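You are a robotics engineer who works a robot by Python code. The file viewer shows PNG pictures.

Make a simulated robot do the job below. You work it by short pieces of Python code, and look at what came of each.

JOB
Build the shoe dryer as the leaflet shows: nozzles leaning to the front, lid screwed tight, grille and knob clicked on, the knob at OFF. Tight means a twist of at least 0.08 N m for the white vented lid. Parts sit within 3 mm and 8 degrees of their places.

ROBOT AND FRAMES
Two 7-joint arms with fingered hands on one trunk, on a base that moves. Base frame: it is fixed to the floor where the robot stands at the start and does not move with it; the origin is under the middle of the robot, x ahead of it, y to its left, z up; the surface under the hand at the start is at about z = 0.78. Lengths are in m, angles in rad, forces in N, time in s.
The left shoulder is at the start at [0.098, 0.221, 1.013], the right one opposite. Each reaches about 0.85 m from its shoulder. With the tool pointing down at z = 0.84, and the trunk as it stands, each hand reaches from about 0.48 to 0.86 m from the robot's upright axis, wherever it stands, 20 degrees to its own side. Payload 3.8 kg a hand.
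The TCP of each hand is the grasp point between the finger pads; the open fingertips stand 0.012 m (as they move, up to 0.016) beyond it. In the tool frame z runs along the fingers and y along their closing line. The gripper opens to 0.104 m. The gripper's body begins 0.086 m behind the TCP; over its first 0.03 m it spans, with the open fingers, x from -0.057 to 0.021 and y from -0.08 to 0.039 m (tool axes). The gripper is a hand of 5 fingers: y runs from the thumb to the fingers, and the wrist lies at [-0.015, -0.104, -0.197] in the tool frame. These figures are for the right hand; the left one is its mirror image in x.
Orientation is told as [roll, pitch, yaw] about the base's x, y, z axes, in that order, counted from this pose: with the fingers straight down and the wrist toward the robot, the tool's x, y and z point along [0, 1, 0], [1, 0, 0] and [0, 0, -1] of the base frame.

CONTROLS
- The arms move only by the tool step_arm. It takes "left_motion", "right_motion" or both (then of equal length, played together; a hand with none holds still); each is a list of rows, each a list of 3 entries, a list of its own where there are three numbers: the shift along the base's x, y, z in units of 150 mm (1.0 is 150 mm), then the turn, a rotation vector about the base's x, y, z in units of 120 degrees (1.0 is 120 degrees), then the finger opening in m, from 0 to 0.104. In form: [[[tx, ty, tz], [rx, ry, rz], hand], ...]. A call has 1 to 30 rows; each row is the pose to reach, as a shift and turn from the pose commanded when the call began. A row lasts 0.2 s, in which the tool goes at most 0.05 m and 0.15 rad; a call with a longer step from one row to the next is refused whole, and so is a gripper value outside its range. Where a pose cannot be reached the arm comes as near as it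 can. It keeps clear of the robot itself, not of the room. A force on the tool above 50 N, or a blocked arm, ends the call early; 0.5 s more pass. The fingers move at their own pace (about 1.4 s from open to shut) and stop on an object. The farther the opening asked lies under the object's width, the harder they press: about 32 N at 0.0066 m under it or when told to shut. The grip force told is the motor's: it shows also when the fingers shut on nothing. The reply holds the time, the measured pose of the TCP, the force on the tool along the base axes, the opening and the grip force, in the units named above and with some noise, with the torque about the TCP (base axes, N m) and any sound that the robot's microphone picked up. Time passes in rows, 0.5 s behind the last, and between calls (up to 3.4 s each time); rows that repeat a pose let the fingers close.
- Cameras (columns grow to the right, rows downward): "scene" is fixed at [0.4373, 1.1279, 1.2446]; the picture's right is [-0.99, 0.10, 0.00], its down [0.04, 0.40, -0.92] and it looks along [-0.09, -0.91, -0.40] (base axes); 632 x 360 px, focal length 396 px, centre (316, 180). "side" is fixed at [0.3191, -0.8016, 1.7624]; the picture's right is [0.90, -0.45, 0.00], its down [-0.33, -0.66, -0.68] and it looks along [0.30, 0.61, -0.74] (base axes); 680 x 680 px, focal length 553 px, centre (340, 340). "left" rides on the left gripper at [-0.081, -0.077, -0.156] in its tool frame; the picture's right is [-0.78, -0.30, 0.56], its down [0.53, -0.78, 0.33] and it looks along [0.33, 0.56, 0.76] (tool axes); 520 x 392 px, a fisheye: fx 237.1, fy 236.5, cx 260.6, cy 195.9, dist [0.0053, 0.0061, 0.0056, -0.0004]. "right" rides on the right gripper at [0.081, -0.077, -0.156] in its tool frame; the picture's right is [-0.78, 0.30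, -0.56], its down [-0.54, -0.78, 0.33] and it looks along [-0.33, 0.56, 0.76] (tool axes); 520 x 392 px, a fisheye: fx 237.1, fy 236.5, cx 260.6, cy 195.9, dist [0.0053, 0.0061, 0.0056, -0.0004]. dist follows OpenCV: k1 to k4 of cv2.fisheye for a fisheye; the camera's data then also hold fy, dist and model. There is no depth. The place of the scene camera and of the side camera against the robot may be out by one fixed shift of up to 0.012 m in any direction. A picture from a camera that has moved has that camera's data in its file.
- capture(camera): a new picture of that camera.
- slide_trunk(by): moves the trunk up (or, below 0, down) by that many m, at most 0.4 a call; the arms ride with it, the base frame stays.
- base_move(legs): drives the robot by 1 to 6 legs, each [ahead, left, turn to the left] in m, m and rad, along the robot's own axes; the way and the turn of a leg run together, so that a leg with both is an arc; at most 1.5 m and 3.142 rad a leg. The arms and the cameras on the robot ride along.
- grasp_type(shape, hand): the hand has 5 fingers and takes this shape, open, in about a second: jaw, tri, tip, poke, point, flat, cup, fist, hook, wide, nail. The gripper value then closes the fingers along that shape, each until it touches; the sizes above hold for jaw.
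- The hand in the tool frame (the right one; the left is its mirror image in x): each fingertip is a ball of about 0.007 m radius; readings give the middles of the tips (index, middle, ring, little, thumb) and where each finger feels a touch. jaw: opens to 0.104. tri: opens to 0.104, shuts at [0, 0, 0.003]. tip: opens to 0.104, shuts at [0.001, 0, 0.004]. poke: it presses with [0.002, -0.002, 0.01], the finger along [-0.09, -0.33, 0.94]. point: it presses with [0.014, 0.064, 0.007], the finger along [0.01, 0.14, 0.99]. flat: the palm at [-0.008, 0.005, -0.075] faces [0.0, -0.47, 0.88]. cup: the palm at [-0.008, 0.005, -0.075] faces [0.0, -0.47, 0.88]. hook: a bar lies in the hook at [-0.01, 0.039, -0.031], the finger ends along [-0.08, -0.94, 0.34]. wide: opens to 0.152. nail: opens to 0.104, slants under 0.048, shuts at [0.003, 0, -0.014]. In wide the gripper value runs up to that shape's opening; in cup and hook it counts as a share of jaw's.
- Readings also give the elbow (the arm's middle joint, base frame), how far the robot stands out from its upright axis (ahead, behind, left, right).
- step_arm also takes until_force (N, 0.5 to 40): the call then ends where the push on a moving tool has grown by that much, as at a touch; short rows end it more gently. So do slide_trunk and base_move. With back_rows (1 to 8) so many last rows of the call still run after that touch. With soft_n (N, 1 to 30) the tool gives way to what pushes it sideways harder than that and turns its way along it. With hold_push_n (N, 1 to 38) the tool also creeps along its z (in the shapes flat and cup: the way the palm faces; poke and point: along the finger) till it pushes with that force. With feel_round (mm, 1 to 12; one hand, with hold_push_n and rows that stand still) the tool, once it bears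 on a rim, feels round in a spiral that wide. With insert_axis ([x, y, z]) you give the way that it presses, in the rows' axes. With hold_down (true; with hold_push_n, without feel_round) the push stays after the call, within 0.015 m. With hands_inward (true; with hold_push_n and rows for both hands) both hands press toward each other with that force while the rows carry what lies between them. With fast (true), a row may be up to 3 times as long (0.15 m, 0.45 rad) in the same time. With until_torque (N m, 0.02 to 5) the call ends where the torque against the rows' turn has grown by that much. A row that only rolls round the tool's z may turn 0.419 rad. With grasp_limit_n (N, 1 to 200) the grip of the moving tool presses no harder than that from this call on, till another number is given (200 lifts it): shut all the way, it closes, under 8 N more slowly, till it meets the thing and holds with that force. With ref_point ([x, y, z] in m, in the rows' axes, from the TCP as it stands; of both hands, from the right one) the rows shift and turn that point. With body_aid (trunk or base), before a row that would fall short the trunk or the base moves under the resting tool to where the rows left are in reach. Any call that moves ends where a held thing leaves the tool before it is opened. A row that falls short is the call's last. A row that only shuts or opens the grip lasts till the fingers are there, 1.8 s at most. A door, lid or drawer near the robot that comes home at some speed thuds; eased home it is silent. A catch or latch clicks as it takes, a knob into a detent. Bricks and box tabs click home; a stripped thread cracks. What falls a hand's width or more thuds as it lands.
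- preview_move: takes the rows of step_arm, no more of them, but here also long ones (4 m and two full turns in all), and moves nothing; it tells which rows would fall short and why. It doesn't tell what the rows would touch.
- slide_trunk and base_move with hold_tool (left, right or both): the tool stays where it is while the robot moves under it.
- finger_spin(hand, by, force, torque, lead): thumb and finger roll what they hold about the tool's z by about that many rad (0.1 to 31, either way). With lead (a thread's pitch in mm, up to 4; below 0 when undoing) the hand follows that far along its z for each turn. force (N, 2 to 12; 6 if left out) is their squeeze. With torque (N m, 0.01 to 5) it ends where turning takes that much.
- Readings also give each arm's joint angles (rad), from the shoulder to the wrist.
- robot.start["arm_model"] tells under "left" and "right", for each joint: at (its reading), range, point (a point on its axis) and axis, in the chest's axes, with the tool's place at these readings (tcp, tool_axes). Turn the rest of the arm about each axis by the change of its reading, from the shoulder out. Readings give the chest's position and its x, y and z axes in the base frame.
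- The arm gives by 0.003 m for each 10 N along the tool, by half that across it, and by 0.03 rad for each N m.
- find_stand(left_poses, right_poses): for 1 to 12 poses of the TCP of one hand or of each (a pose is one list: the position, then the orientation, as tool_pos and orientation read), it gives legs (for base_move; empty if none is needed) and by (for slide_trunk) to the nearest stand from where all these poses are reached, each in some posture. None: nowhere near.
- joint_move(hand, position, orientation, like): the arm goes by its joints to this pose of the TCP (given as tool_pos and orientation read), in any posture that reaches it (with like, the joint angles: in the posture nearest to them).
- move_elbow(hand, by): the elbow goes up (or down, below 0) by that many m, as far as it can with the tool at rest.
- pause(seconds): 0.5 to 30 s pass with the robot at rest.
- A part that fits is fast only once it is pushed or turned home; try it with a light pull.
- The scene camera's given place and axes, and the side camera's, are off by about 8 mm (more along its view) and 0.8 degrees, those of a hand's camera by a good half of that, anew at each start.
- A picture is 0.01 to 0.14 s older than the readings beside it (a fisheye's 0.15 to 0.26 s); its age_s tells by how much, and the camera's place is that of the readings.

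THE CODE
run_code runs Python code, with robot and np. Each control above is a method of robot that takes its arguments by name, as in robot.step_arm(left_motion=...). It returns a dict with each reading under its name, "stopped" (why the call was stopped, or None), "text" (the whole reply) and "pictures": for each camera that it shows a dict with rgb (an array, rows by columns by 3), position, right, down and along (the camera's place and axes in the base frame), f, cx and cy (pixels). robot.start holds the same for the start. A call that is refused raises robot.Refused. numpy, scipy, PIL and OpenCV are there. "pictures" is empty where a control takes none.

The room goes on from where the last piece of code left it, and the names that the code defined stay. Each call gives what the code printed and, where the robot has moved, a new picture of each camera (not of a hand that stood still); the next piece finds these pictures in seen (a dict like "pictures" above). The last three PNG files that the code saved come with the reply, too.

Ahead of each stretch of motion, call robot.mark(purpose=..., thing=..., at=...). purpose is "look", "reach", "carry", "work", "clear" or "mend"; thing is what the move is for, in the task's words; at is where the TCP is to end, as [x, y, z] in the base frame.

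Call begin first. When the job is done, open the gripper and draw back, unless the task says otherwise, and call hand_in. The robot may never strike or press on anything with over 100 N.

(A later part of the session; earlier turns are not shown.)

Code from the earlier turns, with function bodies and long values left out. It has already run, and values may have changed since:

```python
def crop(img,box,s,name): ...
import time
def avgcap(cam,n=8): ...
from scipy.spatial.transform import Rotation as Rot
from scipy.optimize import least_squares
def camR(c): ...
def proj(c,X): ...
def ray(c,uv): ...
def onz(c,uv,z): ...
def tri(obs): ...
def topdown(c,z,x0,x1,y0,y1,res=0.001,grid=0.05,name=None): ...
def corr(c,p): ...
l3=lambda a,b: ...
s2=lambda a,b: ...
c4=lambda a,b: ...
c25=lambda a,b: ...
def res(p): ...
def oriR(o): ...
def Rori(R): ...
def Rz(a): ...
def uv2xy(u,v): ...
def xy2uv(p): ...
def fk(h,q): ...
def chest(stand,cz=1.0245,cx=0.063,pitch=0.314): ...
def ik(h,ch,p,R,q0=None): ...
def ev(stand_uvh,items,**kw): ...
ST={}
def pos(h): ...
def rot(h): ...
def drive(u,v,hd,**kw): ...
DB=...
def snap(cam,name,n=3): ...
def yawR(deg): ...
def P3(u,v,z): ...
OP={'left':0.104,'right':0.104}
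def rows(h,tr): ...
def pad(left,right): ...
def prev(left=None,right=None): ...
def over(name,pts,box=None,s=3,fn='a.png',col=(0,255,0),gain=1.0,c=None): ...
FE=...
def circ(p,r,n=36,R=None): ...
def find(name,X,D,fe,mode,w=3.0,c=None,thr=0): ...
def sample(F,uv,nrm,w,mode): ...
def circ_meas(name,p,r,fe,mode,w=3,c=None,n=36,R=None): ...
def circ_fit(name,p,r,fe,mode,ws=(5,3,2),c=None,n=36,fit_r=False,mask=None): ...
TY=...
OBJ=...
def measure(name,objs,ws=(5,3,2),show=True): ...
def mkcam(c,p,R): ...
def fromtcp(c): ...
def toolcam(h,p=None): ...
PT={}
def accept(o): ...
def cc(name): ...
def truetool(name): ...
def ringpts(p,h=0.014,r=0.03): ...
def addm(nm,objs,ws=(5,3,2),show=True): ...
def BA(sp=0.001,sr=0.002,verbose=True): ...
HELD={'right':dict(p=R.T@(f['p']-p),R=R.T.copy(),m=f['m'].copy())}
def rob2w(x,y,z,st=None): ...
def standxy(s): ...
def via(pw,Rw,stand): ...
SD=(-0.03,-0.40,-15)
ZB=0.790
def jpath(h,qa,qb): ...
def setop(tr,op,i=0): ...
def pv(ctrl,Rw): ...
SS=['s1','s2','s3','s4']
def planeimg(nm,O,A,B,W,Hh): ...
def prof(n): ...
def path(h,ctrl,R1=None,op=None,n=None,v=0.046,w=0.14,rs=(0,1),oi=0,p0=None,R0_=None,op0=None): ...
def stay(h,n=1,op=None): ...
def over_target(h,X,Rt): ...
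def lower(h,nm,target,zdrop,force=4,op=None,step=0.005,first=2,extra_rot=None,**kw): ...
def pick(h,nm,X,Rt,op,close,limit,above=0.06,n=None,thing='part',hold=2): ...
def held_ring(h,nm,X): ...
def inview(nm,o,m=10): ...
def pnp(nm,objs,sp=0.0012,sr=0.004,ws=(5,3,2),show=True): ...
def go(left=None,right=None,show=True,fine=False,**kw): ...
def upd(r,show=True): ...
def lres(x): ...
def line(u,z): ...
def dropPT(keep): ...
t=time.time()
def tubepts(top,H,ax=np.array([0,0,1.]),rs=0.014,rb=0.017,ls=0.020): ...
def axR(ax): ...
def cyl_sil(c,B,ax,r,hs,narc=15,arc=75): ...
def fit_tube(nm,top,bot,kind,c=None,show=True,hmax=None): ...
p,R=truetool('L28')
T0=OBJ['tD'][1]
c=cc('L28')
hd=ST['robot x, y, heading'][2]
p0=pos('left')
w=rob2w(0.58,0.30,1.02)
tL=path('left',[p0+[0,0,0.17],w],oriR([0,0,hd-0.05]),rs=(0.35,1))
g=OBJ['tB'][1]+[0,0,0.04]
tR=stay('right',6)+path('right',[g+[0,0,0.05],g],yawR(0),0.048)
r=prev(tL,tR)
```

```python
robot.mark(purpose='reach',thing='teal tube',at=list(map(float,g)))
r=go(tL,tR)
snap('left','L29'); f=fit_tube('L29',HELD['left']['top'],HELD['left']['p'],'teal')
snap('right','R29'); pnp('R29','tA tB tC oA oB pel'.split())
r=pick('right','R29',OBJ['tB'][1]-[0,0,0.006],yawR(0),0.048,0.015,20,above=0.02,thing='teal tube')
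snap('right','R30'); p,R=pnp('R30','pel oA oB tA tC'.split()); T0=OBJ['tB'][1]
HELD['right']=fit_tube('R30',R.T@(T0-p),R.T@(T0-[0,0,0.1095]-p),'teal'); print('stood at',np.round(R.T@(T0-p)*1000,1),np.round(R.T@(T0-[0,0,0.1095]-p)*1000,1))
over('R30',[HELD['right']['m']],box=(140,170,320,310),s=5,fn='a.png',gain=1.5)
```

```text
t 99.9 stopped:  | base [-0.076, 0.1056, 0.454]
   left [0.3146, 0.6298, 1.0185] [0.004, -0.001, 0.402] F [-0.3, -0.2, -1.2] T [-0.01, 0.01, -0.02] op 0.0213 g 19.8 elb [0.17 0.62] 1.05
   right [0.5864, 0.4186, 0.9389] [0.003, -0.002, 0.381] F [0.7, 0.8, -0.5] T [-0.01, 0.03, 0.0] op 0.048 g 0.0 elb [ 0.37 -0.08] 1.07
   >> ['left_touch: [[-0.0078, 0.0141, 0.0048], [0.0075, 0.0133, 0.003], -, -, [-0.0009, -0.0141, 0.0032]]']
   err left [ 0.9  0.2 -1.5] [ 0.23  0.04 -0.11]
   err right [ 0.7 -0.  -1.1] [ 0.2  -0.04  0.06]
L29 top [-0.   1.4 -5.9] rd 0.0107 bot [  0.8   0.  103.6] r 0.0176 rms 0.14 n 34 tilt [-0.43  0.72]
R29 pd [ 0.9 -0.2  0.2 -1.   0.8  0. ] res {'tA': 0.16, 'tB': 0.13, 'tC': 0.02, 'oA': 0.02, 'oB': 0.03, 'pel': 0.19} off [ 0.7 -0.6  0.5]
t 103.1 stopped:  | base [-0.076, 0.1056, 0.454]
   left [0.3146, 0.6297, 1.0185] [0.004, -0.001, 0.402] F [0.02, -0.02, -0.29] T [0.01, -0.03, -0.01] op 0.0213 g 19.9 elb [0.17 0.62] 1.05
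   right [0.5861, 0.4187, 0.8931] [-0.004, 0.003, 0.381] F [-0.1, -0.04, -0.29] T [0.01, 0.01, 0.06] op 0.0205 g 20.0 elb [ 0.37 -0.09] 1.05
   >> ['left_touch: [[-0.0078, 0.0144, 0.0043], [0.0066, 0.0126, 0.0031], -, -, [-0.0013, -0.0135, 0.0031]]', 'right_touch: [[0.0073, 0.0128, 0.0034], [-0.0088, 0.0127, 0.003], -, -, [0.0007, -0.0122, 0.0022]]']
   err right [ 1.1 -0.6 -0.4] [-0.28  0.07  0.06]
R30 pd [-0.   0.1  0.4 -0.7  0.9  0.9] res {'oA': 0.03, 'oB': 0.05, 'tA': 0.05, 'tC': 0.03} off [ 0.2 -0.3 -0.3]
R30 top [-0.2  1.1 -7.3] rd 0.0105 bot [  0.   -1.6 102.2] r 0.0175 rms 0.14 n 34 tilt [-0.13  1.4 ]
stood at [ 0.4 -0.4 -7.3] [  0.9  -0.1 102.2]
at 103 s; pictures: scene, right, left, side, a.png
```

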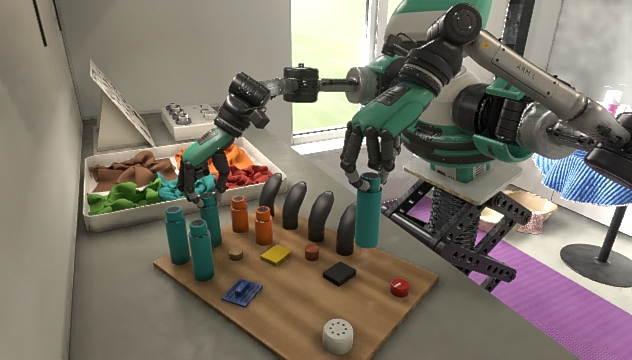

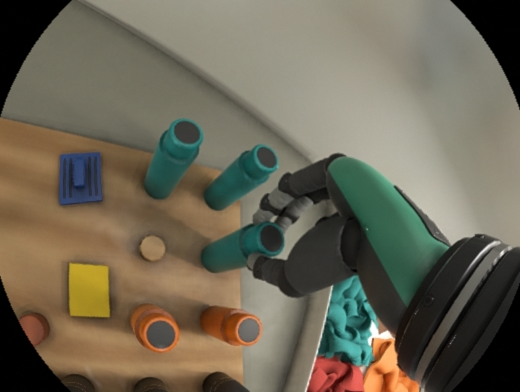

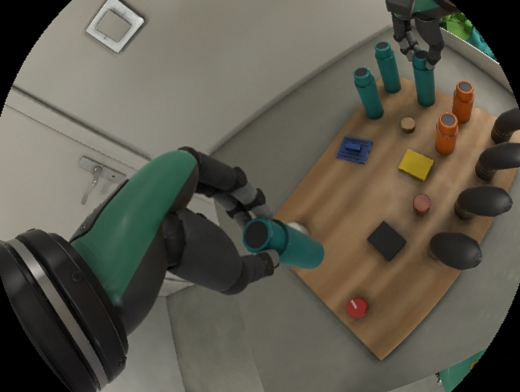

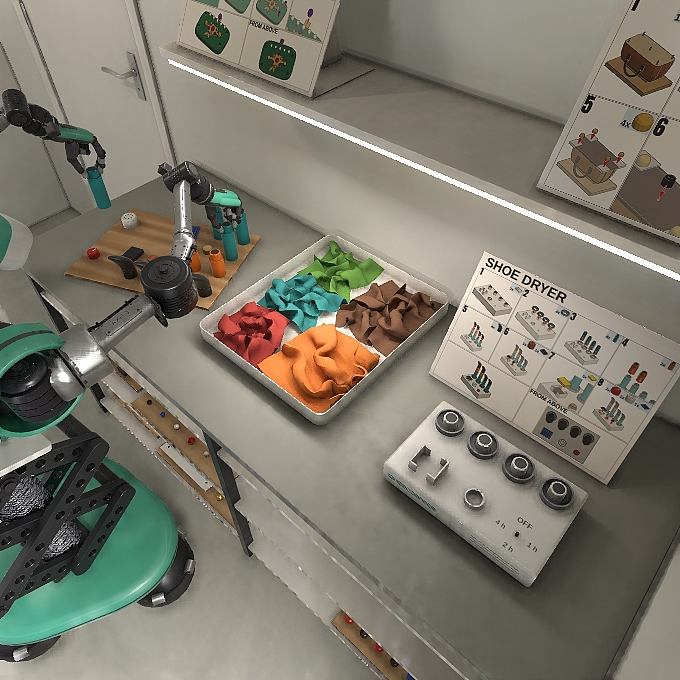

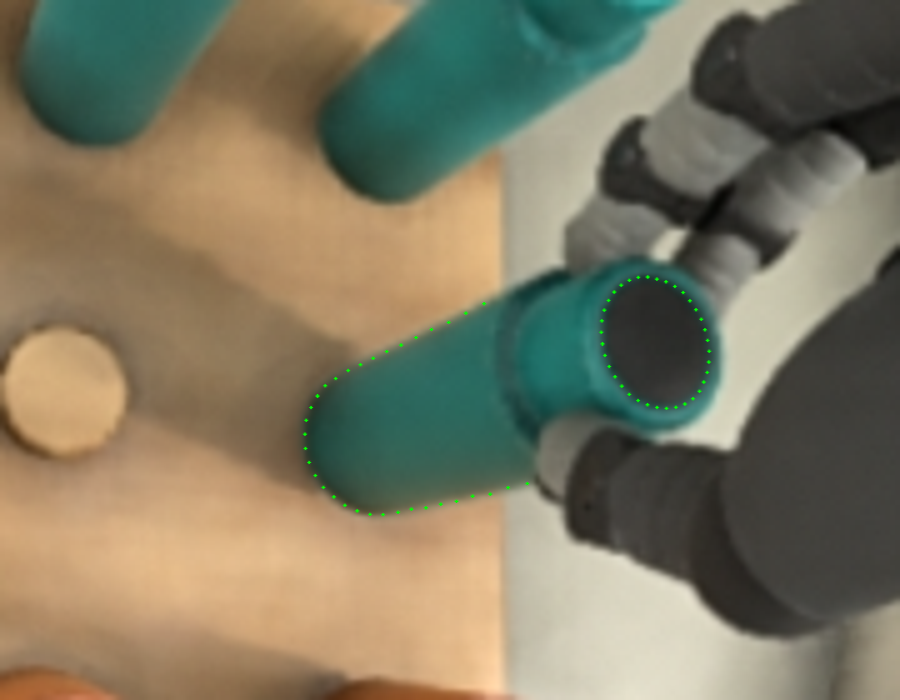

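```python
print(tri([(cc('C1'),(140+1096/5,160+216/5)),(cc('L6'),l3(1512,535)),(cc('L0'),l3(1135,880))]))
def lift_path(h,end,R1=None,up=0.03,rise=None,**kw):
    p0=pos(h); rise=max(end[2]-p0[2],2*up+0.02) if rise is None else rise
    return path(h,[p0+[0,0,up],p0+[0,0,rise],end],R1,**kw)
pw,Rw=via(np.r_[OBJ['s3'][1][:2],1.0],yawR(-10),SD)
tR=lift_path('right',pw,Rw,rise=0.12,rs=(0.3,1)); print(np.array([t[0] for t in tR]))
robot.mark(purpose='carry',thing='teal tube',at=list(map(float,OBJ['s3'][1]+[0,0,0.08])))
r=go(right=tR)
snap('right','R31'); f=fit_tube('R31',HELD['right']['top'],HELD['right']['p'],'teal')
```

```text
(array([0.2859, 0.4378, 0.8823]), [array([ 0.4, -0.3]), array([-1.1,  0.3]), array([ 0.3, -0.5])])
[[0.5861 0.4187 0.9035]
 [0.5861 0.4187 0.9346]
 [0.5866 0.4173 0.9759]
 [0.5976 0.385  0.9968]
 [0.6108 0.3461 1.0022]
 [0.6242 0.3068 1.0028]
 [0.6336 0.2792 1.0018]
 [0.6394 0.262  1.0008]
 [0.6423 0.2536 1.0001]
 [0.6429 0.2518 1.    ]]
t 105.6 stopped:  | base [-0.076, 0.1056, 0.454]
   left [0.3147, 0.6297, 1.0185] [0.004, -0.001, 0.402] F [-0.4, -0.1, -1.0] T [-0.01, -0.02, -0.02] op 0.0218 g 20.0 elb [0.17 0.62] 1.05
   right [0.6434, 0.2526, 0.9987] [-0.001, 0.002, 0.542] F [-0.3, -0.3, -0.8] T [-0.01, 0.0, -0.04] op 0.0205 g 19.7 elb [ 0.34 -0.21] 1.07
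   >> ['left_touch: [[-0.0071, 0.0142, 0.0047], [0.0057, 0.012, 0.0039], -, -, [-0.0025, -0.0148, 0.0033]]', 'right_touch: [[0.0063, 0.0131, 0.004], [-0.0072, 0.013, 0.0035], -, -, [0.001, -0.013, 0.0023]]']
   err right [ 0.5  0.8 -1.3] [-0.11  0.07  0.04]
R31 top [-0.4  1.3 -7.3] rd 0.0105 bot [  1.7 -13.3 101.2] r 0.0173 rms 1.16 n 24 tilt [-1.12  7.65]
at 106 s; pictures: scene, right, side
```

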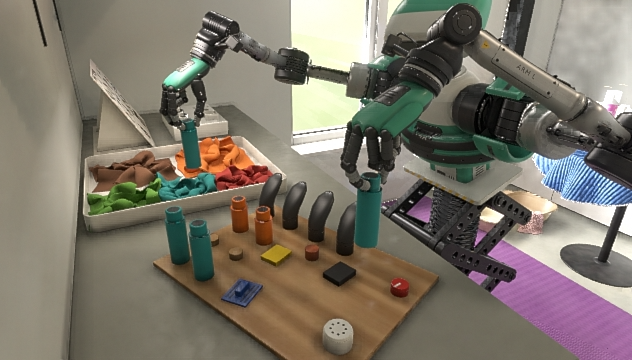

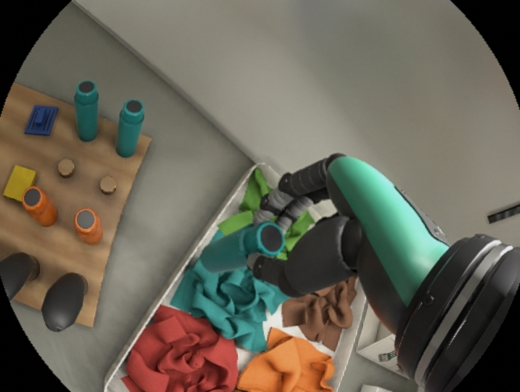

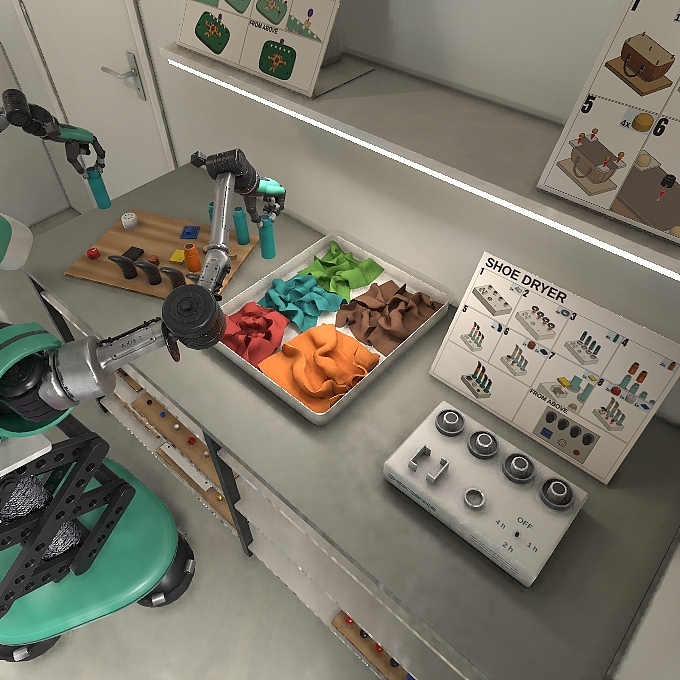

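```python
r=drive(*SD)
snap('right','R32'); p,R=pnp('R32',['s1','s2','s4','cup']); HELD['right']=fit_tube('R32',HELD['right']['top'],HELD['right']['p'],'teal')
def upright(h,yaw):
    """tool orientation at the given yaw that makes the held axis vertical"""
    Rt=yawR(yaw); a=Rt@HELD[h]['ax']; return axR(a).T@Rt
def hover(h,X,yaw,nm=None,above=0.03,n=None,ctrl=None):
    Rt=upright(h,yaw); g=over_target(h,X,Rt)
    return path(h,(ctrl or [])+[g+[0,0,above],g],Rt,n=n,rs=(0,0.8))
tR=hover('right',OBJ['s3'][1]+[0,0,0.008],-10,above=0.02,n=6)
robot.mark(purpose='carry',thing='teal tube',at=list(map(float,tR[-1][0])))
r=go(right=tR)
snap('right','R33'); p,R=pnp('R33',['s1','s2','cup']); HELD['right']=f=fit_tube('R33',HELD['right']['top'],HELD['right']['p'],'teal')
print('bottom - spigot',np.round((p+R@f['p']-OBJ['s3'][1])*1000,1),'axis',R@f['ax'])
over('R33',[f['m']]+[circ(OBJ[k][1],0.0105)[0] for k in SS],box=(60,150,320,380),s=5,fn='a.png',gain=1.3)
```

```text
leg [ 0.051  -0.5263] -0.3357993877991494 goal [ 0.1205 -0.3826] 0.1182006122008506
t 109.0 stopped:  | base [0.125, -0.3761, 0.128]
   left [0.6607, -0.0054, 1.0186] [0.001, -0.001, 0.084] F [0.0, 0.0, -0.6] T [-0.01, 0.0, 0.01] op 0.0215 g 19.8 elb [0.32 0.  ] 1.05
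   right [0.8516, -0.4653, 1.0004] [0.002, 0.002, 0.215] F [0.5, -0.1, -0.6] T [0.0, 0.01, -0.05] op 0.0209 g 19.8 elb [ 0.22 -0.84] 1.07
   >> ['left_touch: [[-0.0076, 0.0129, 0.0034], [0.0073, 0.0114, 0.0035], -, -, [-0.0003, -0.0134, 0.003]]', 'right_touch: [[0.0059, 0.0127, 0.0035], [-0.008, 0.013, 0.0023], -, -, [-0.0002, -0.0136, 0.0013]]']
R32 pd [-0.4 -0.1 -0.2  1.9 -0.1 -1.3] res {'s1': 0.06, 's2': 0.04, 's4': 0.09, 'cup': 0.21} off [0.1 0.6 0. ]
R32 top [-0.4  0.9 -7.3] rd 0.0106 bot [ -0.8  -1.7 102.2] r 0.0178 rms 0.16 n 34 tilt [0.22 1.36]
t 110.8 stopped:  | base [0.1249, -0.3759, 0.128]
   left [0.6603, -0.0045, 1.0189] [0.001, -0.001, 0.084] F [-0.8, -0.1, -0.8] T [0.0, 0.01, -0.02] op 0.0215 g 19.6 elb [0.32 0.  ] 1.05
   right [0.8473, -0.4799, 0.9682] [0.003, -0.026, 0.207] F [0.6, -0.2, -0.3] T [0.03, 0.01, 0.01] op 0.0209 g 19.9 elb [ 0.2  -0.86] 1.06
   >> ['left_touch: [[-0.0073, 0.0134, 0.0039], [0.0069, 0.0121, 0.0027], -, -, [-0.0009, -0.0144, 0.0038]]', 'right_touch: [[0.0062, 0.013, 0.0045], [-0.0081, 0.0136, 0.0035], -, -, [-0.0001, -0.0126, 0.0015]]']
   err right [ 0.7  1.3 -1. ] [-0.02 -0.14  0.09]
R33 pd [-0.3  0.5  1.   0.1  0.8 -0.1] res {'s1': 0.06, 's2': 0.06, 'cup': 0.15} off [ 0.3 -0.4 -1. ]
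R33 top [-0.4  0.9 -7.3] rd 0.0106 bot [ -1.1  -1.2 102.2] r 0.0179 rms 0.16 n 34 tilt [0.41 1.14]
bottom - spigot [1.7 0.5 6. ] axis [-0.0074  0.0034  1.    ]
at 111 s; pictures: scene, right, left, side, a.png
```

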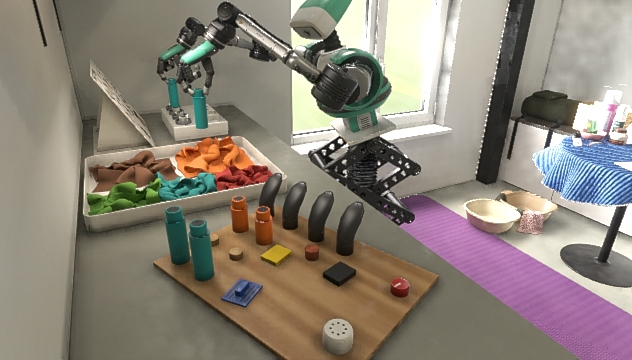

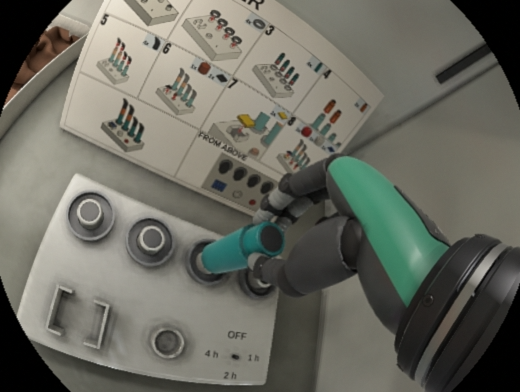

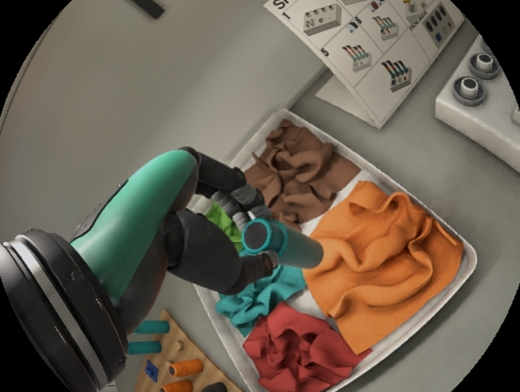

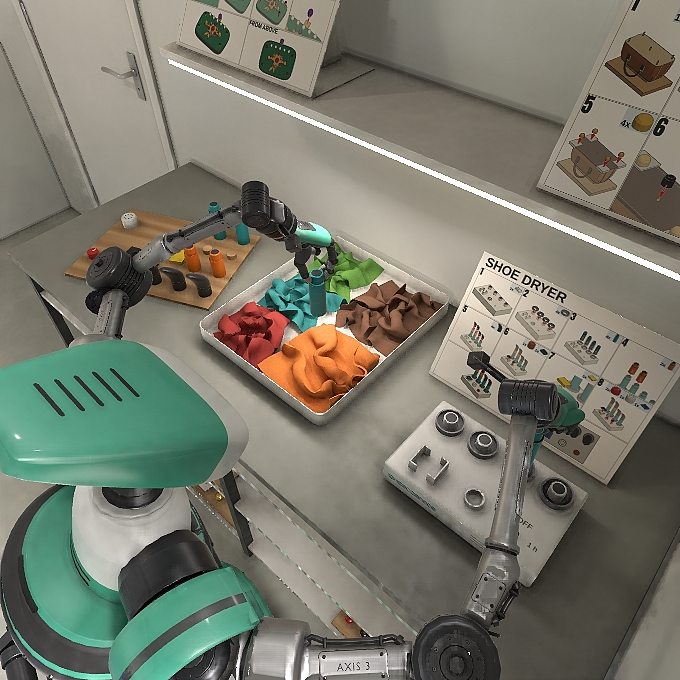

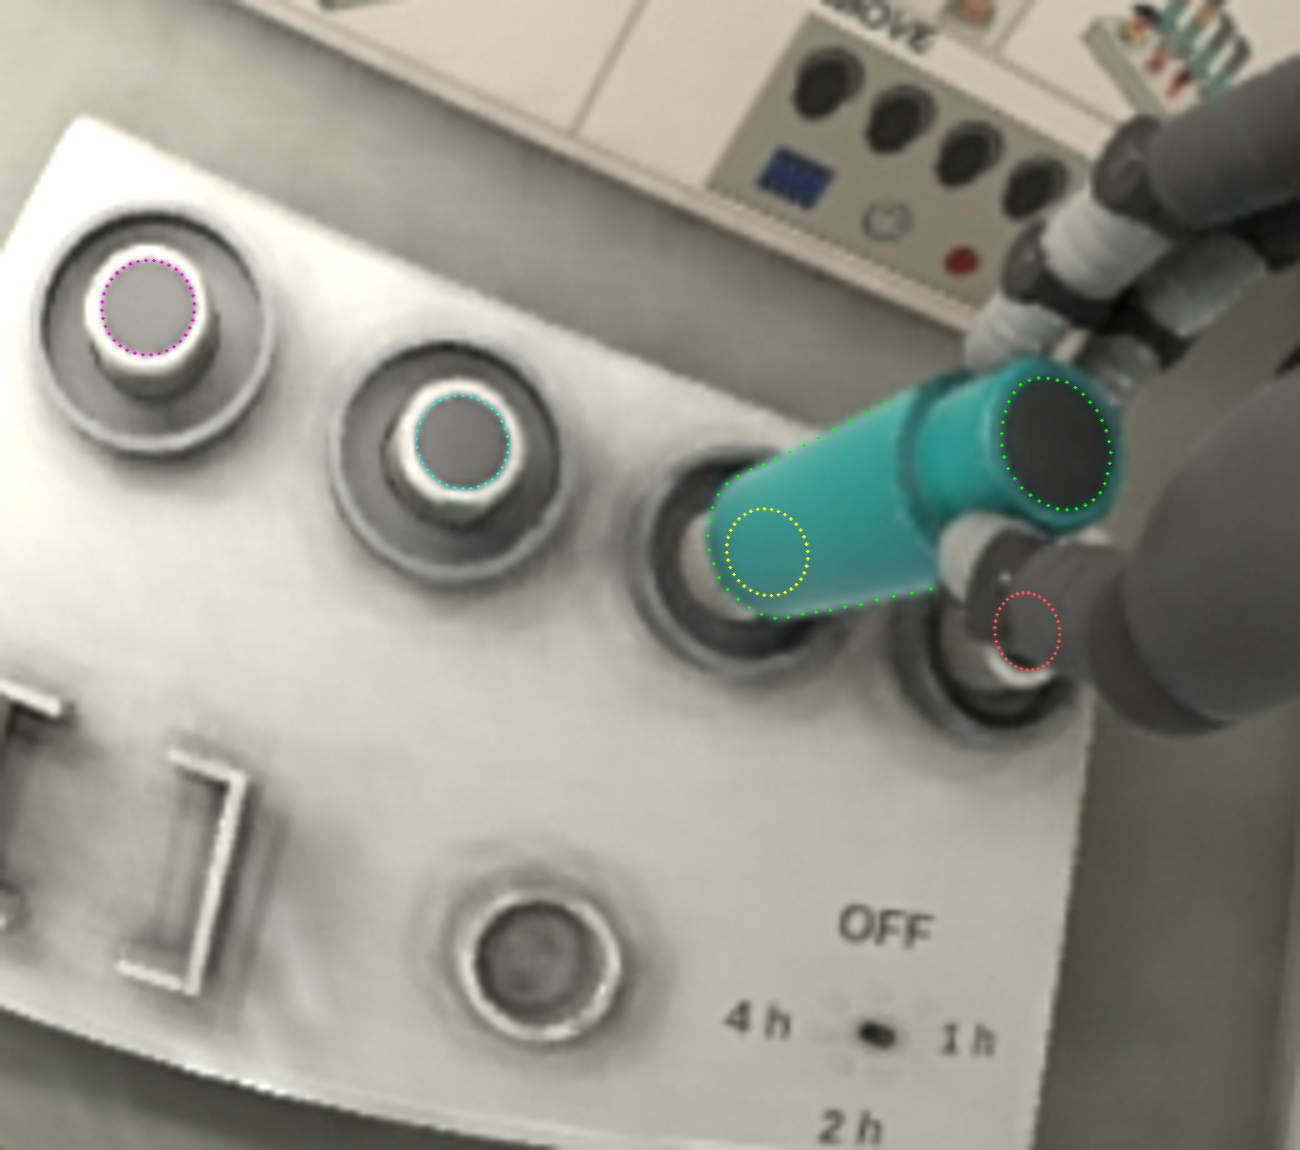

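```python
cur=p+R@f['p']
tr=lower('right','R33',OBJ['s3'][1],cur[2]-0.832,first=1,step=0.003)
robot.mark(purpose='work',thing='teal tube',at=list(map(float,tr[-1][0])))
r=go(right=tr,until_force=8,fine=True)
snap('right','R34'); p,R=pnp('R34',['s1','s2','cup']); f=fit_tube('R34',HELD['right']['top'],HELD['right']['p'],'teal')
print('bottom',p+R@f['p'],np.round((p+R@f['p']-OBJ['s3'][1])*1000,1),'axis',R@f['ax'])
over('R34',[f['m']]+[circ(OBJ[k][1],0.0105)[0] for k in SS],box=(120,170,320,320),s=5,fn='a.png',gain=1.3)
```

```text
offset [-1.7 -0.5 -6. ]
t 113.8 stopped: stopped in row 11 (right hand): the force on the tool changed by as much as was asked; the commanded pose now  | base [0.1249, -0.3759, 0.128]
   left [0.66, -0.0043, 1.019] [0.001, -0.001, 0.084] F [0.2, 1.4, -1.1] T [-0.01, -0.01, -0.01] op 0.0215 g 20.3 elb [0.32 0.  ] 1.05
   right [0.8443, -0.4815, 0.942] [0.003, -0.026, 0.207] F [1.5, 0.5, 2.5] T [0.03, 0.01, -0.01] op 0.0199 g 19.9 elb [ 0.2  -0.86] 1.04
   >> ['left_touch: [[-0.0068, 0.0132, 0.0037], [0.0075, 0.0124, 0.0028], -, -, [-0.0006, -0.0131, 0.0028]]', 'right_touch: [[0.0065, 0.0132, 0.0044], [-0.0078, 0.0127, 0.0028], -, -, [-0.001, -0.0141, 0.0035]]']
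   err right [-1.3 -1.1  6.8] [0. 0. 0.]
R34 pd [ 0.3 -0.6  1.1  3.1  1.6  1.1] res {'s1': 0.03, 's2': 0.06, 'cup': 0.12} off [ 1.8  0.2 -0.2]
R34 top [-1.   0.7 -7.3] rd 0.0107 bot [ -1.   -2.  102.2] r 0.0179 rms 0.17 n 34 tilt [0.02 1.4 ]
bottom [ 0.8473 -0.4817  0.8396] [ -0.2  -0.3 -19.3] axis [-0.0044 -0.004   1.    ]
at 114 s; pictures: scene, right, side, a.png
```

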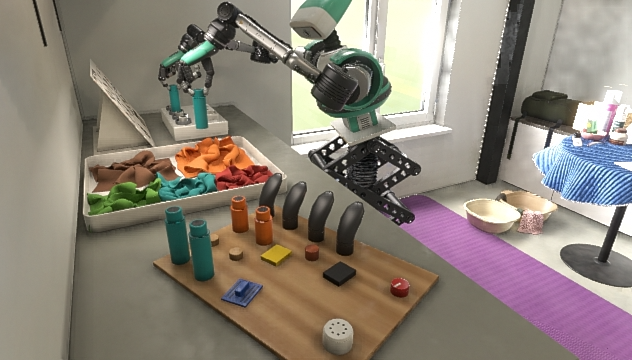

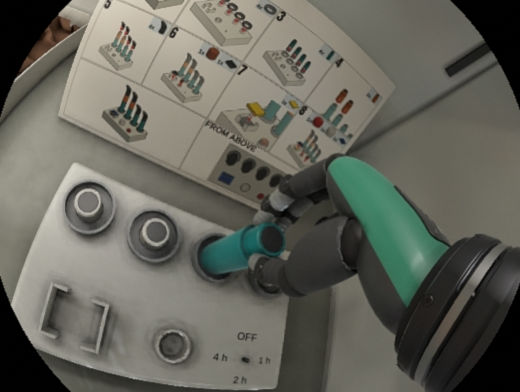

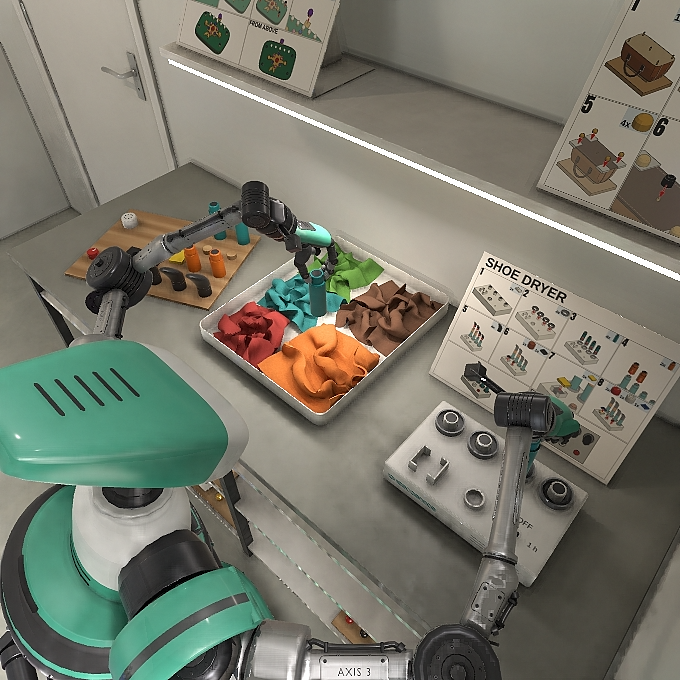

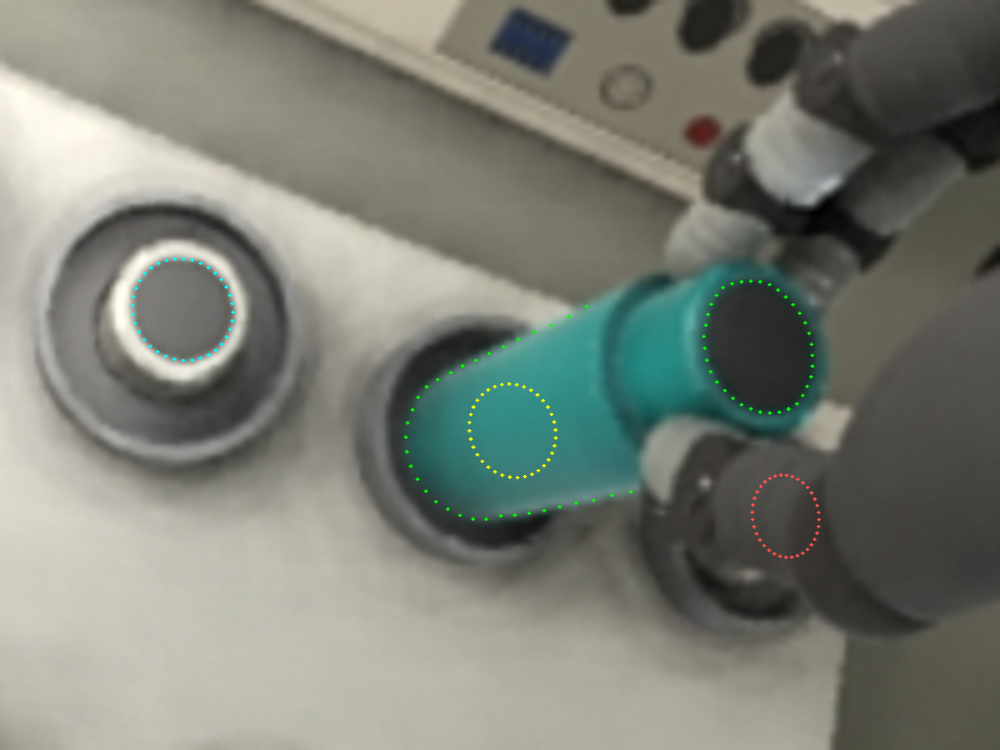

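```python
robot.mark(purpose='work',thing='teal tube',at=list(map(float,pos('right'))))
r=go(right=stay('right',4),hold_push_n=15,fine=True)
snap('right','R35'); p,R=pnp('R35',['s1','s2','cup']); f=fit_tube('R35',HELD['right']['top'],HELD['right']['p'],'teal')
print('bottom',p+R@f['p'],np.round((p+R@f['p']-OBJ['s3'][1])*1000,1),'axis',R@f['ax'])
```

```text
t 114.8 stopped:  | base [0.1249, -0.3758, 0.128]
   left [0.6583, -0.0038, 1.019] [-0.001, -0.003, 0.084] F [0.19, -0.08, -0.3] T [0.01, -0.01, 0.04] op 0.0215 g 20.1 elb [0.32 0.  ] 1.05
   right [0.8453, -0.4809, 0.9413] [0.004, -0.039, 0.206] F [1.45, 1.24, 9.45] T [-0.02, -0.03, -0.03] op 0.0202 g 20.2 elb [ 0.2  -0.86] 1.05
   >> ['left_touch: [[-0.0069, 0.0129, 0.004], [0.0076, 0.0122, 0.0029], -, -, [-0.001, -0.0138, 0.0027]]', 'right_touch: [[0.0055, 0.0133, 0.0044], [-0.0083, 0.0128, 0.0026], -, -, [-0.0012, -0.0144, 0.0021]]']
   err right [ 1.   0.6 -0.7] [ 0.21 -0.72 -0.06]
R35 pd [ 0.2  0.5  0.   0.4 -0.1 -1.7] res {'s1': 0.06, 's2': 0.06, 'cup': 0.09} off [-0.1 -0.5 -0. ]
R35 top [-1.4  1.3 -7.3] rd 0.0106 bot [ -1.2  -1.9 102.2] r 0.0180 rms 0.27 n 34 tilt [-0.13  1.69]
bottom [ 0.8474 -0.4818  0.8391] [ -0.1  -0.4 -19.9] axis [-0.0078 -0.0071  0.9999]
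at 115 s; pictures: scene, side
```

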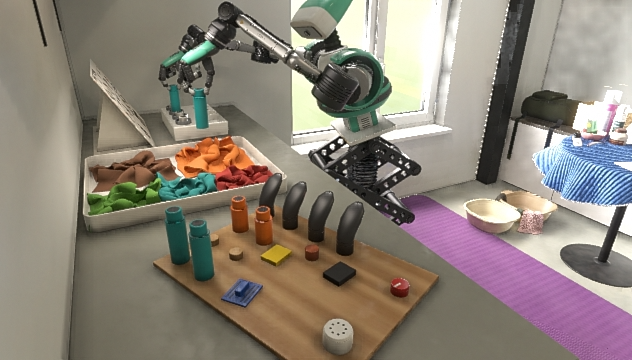

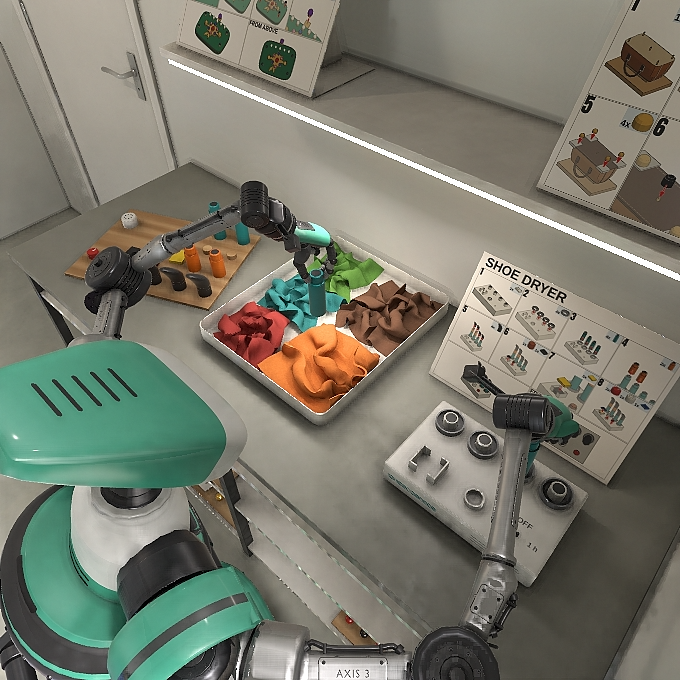

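```python
hd=ST['robot x, y, heading'][2]; p0=pos('right'); w=rob2w(0.56,-0.33,1.0)
tR=stay('right',1,0.048)+path('right',[p0+[0,0,0.03],p0+[0,0,0.07],w],oriR([0,0,hd-0.1]),0.048,rs=(0.3,1),op0=0.048)
snap('left','L35'); f=fit_tube('L35',HELD['left']['top'],HELD['left']['p'],'teal')
tL=stay('left',2)+hover('left',OBJ['s2'][1]+[0,0,0.008],-15,above=0.05)
print([np.round(t[0],3) for t in tL[-8:]])
r=prev(tL,tR)
```

```text
L35 top [-0.3  0.6 -5.9] rd 0.0107 bot [  0.6   1.1 103.6] r 0.0175 rms 0.48 n 26 tilt [-0.45 -0.24]
[array([ 0.777, -0.307,  1.008]), array([ 0.79 , -0.342,  1.003]), array([ 0.801, -0.37 ,  0.997]), array([ 0.809, -0.39 ,  0.991]), array([ 0.814, -0.403,  0.983]), array([ 0.817, -0.41 ,  0.976]), array([ 0.817, -0.411,  0.972]), array([ 0.817, -0.411,  0.97 ])]
preview 18 every row is in reach
left fingertips at the last pose, as now bent (base frame): [[0.838, -0.419, 0.967], [0.835, -0.402, 0.968], [0.812, -0.388, 1.036], [0.808, -0.376, 1.041], [0.801, -0.414, 0.967]]
right fingertips at the last pose, as now bent (base frame): [[0.738, -0.624, 0.986], [0.74, -0.642, 0.987], [0.719, -0.658, 1.055], [0.718, -0.67, 1.06], [0.704, -0.634, 0.988]]
at 115 s; pictures: scene, side
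```

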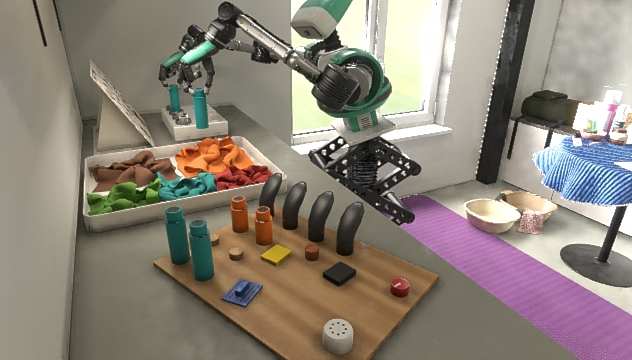

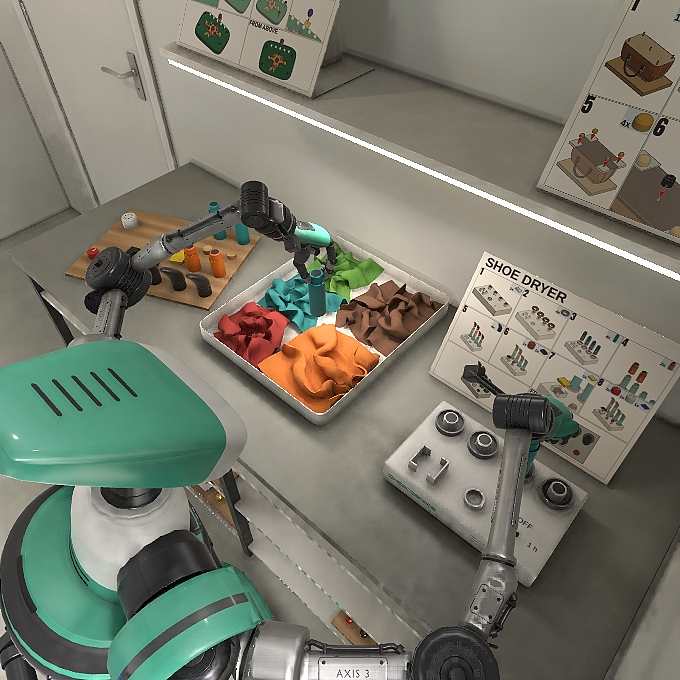

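```python
robot.mark(purpose='carry',thing='teal tube',at=list(map(float,tL[-1][0])))
r=go(tL,tR)
snap('left','L36'); snap('right','R36'); p,R=pnp('L36',['s4','cup']); HELD['left']=f=fit_tube('L36',HELD['left']['top'],HELD['left']['p'],'teal')
print('bottom - spigot',np.round((p+R@f['p']-OBJ['s2'][1])*1000,1),'axis',R@f['ax'])
c=cc('L36'); t3=fit_tube('L36',OBJ['s3'][1]+[0,0,0.089],OBJ['s3'][1]-[0,0,0.0205],'teal',c=c); print(OBJ['s3'][1])
over('L36',[f['m'],t3['m']]+[circ(OBJ[k][1],0.0105)[0] for k in SS],box=(200,100,480,380),s=4,fn='a.png',gain=1.3)
```

```text
t 121.0 stopped:  | base [0.1249, -0.3759, 0.128]
   left [0.8205, -0.4131, 0.9699] [0.0, -0.016, 0.121] F [-0.6, 0.3, 0.2] T [0.01, 0.02, 0.01] op 0.0214 g 20.2 elb [ 0.36 -0.36] 1.09
   right [0.7243, -0.6325, 0.9904] [-0.001, 0.015, 0.033] F [0.2, 0.6, 0.4] T [0.01, 0.0, 0.0] op 0.0477 g 0.0 elb [ 0.05 -0.92] 1.05
   >> ['left_touch: [[-0.0064, 0.0148, 0.004], [0.0071, 0.0123, 0.0027], -, -, [-0.0011, -0.0137, 0.0029]]']
   err left [ 3.2 -2.1 -0.6] [0.33 0.06 0.16]
   err right [ 1.9 -0.9 -9.6] [-0.08  0.86  0.29]
L36 pd [-1.3  0.1 -0.7 -0.6 -2.  -0.3] res {'s4': 0.06, 'cup': 0.13} off [-0.2  1.2  1.4]
L36 top [-0.3  0.7 -5.9] rd 0.0108 bot [  0.7   1.  103.6] r 0.0177 rms 0.16 n 34 tilt [-0.53 -0.14]
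bottom - spigot [3.8 0.  8.8] axis [-0.0177 -0.0131  0.9998]
L36 top [ 847.5 -482.   947.9] rd 0.0108 bot [ 847.8 -481.8  838.4] r 0.0180 rms 0.34 n 35 tilt [-0.14 -0.1 ]
[ 0.8474 -0.4815  0.8589]
at 121 s; pictures: scene, right, left, side, a.png
```

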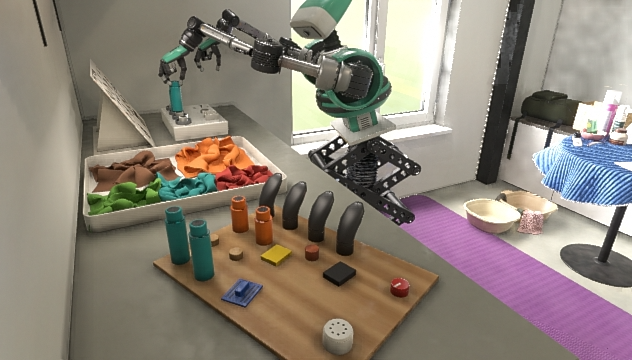

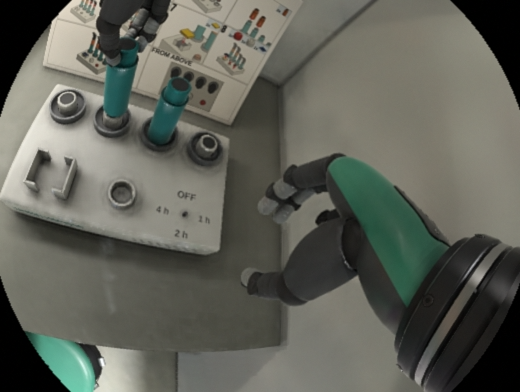

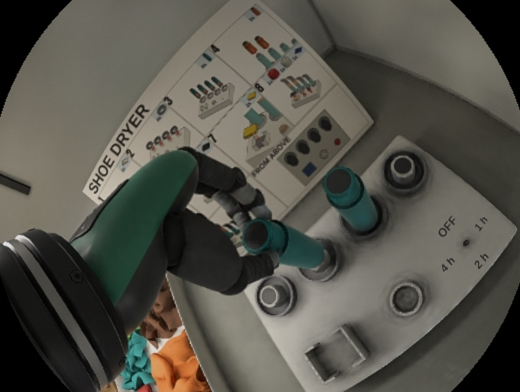

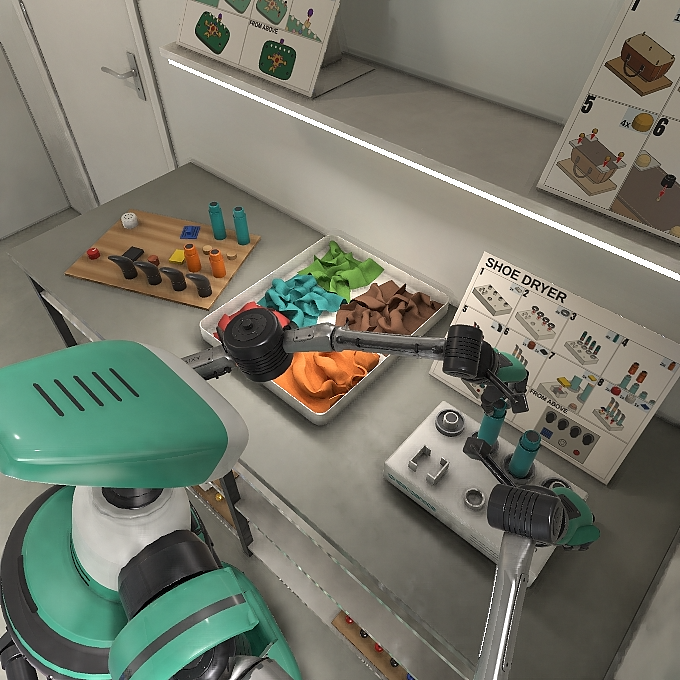

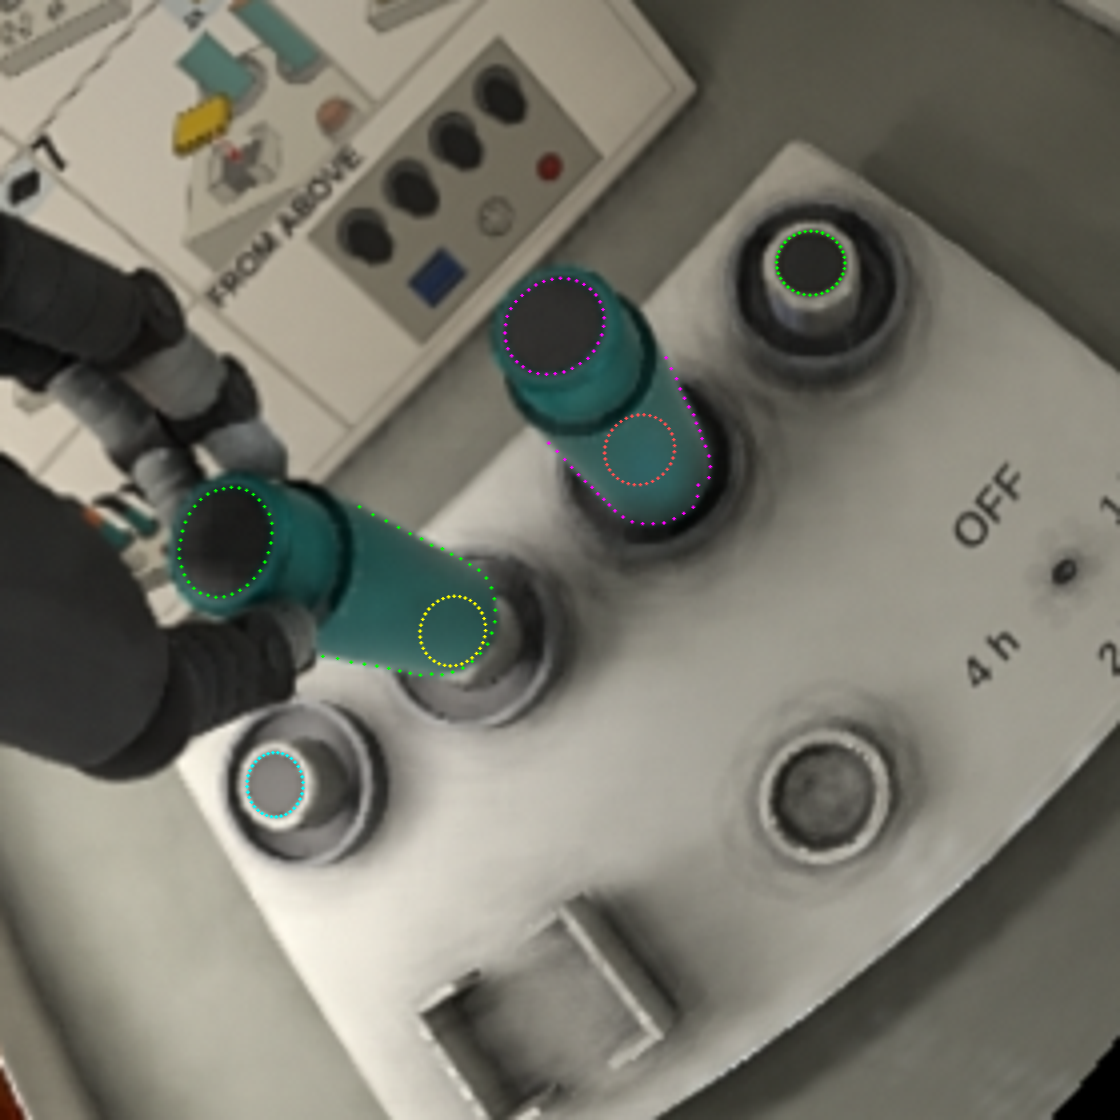

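```python
def insert(h,nm,X,zend,step=0.003,first=2,fix_tilt=True,dyaw=0.0,gain=1.0):
    p,R=truetool(nm); Hh=HELD[h]; cur=p+R@Hh['p']; d=(np.array(X)-cur)*gain; dR=axR(R@Hh['ax']).T if fix_tilt else np.eye(3); dR=Rz(dyaw)@dR
    print('offset',np.round(d*1000,1),'tilt',np.round(np.degrees(Rot.from_matrix(dR).as_rotvec()),2))
    arm=R@Hh['p']; sh=np.r_[d[:2],0]+arm-dR@arm; rv=Rot.from_matrix(dR).as_rotvec(); p0=pos(h); Rr=rot(h); zd=cur[2]-zend; n=int(np.ceil(zd/step))
    return [(p0+sh*min(1,(i+1)/first)-[0,0,zd*(i+1)/n],Rot.from_rotvec(rv*min(1,(i+1)/first)).as_matrix()@Rr,OP[h]) for i in range(n)]
p,R=pnp('L36',['s1','s4','cup'])
tr=insert('left','L36',OBJ['s2'][1],0.831,first=1)
robot.mark(purpose='work',thing='teal tube',at=list(map(float,tr[-1][0])))
r=go(left=tr,until_force=12,fine=True)
snap('left','L37'); p,R=pnp('L37',['s1','s4','cup']); f=fit_tube('L37',HELD['left']['top'],HELD['left']['p'],'teal')
print('bottom',p+R@f['p'],np.round((p+R@f['p']-OBJ['s2'][1])*1000,1),'axis',R@f['ax'])
over('L37',[f['m']],box=(220,160,400,330),s=4,fn='a.png',gain=1.5)
```

```text
L36 pd [-1.3 -0.  -0.8 -0.8 -2.5  0. ] res {'s1': 0.03, 's4': 0.04, 'cup': 0.09} off [-0.2  1.1  1.6]
offset [-3.7 -0.1 -9. ] tilt [-0.79  1.01  0.  ]
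t 124.3 stopped: stopped in row 13 (left hand): the force on the tool changed by as much as was asked; the commanded pose now l | base [0.1249, -0.3758, 0.128]
   left [0.8195, -0.4095, 0.9424] [-0.018, 0.006, 0.12] F [0.2, 1.2, 2.5] T [0.02, 0.0, 0.0] op 0.0218 g 20.6 elb [ 0.37 -0.35] 1.08
   right [0.7239, -0.6326, 0.9907] [-0.001, 0.015, 0.033] F [0.0, -0.3, -0.4] T [-0.01, 0.01, 0.0] op 0.0477 g 0.1 elb [ 0.05 -0.92] 1.05
   >> ['left_touch: [[-0.0071, 0.0135, 0.0042], [0.0054, 0.0132, 0.0047], -, -, [-0.0007, -0.0139, 0.0031]]']
   err left [0.9 2.2 9.4] [-0.39  0.12 -0.06]
L37 pd [ 0.7  0.1 -0.3 -1.4  0.9 -0.9] res {'s1': 0.03, 's4': 0.02, 'cup': 0.08} off [-0.6 -0.7 -0.3]
L37 top [ 0.   0.9 -5.9] rd 0.0108 bot [  1.2   0.7 103.6] r 0.0177 rms 0.31 n 34 tilt [-0.63  0.1 ]
bottom [ 0.8189 -0.4109  0.8385] [ -0.2  -0.1 -20.4] axis [0.0081 0.0088 0.9999]
at 124 s; pictures: scene, left, side, a.png
```

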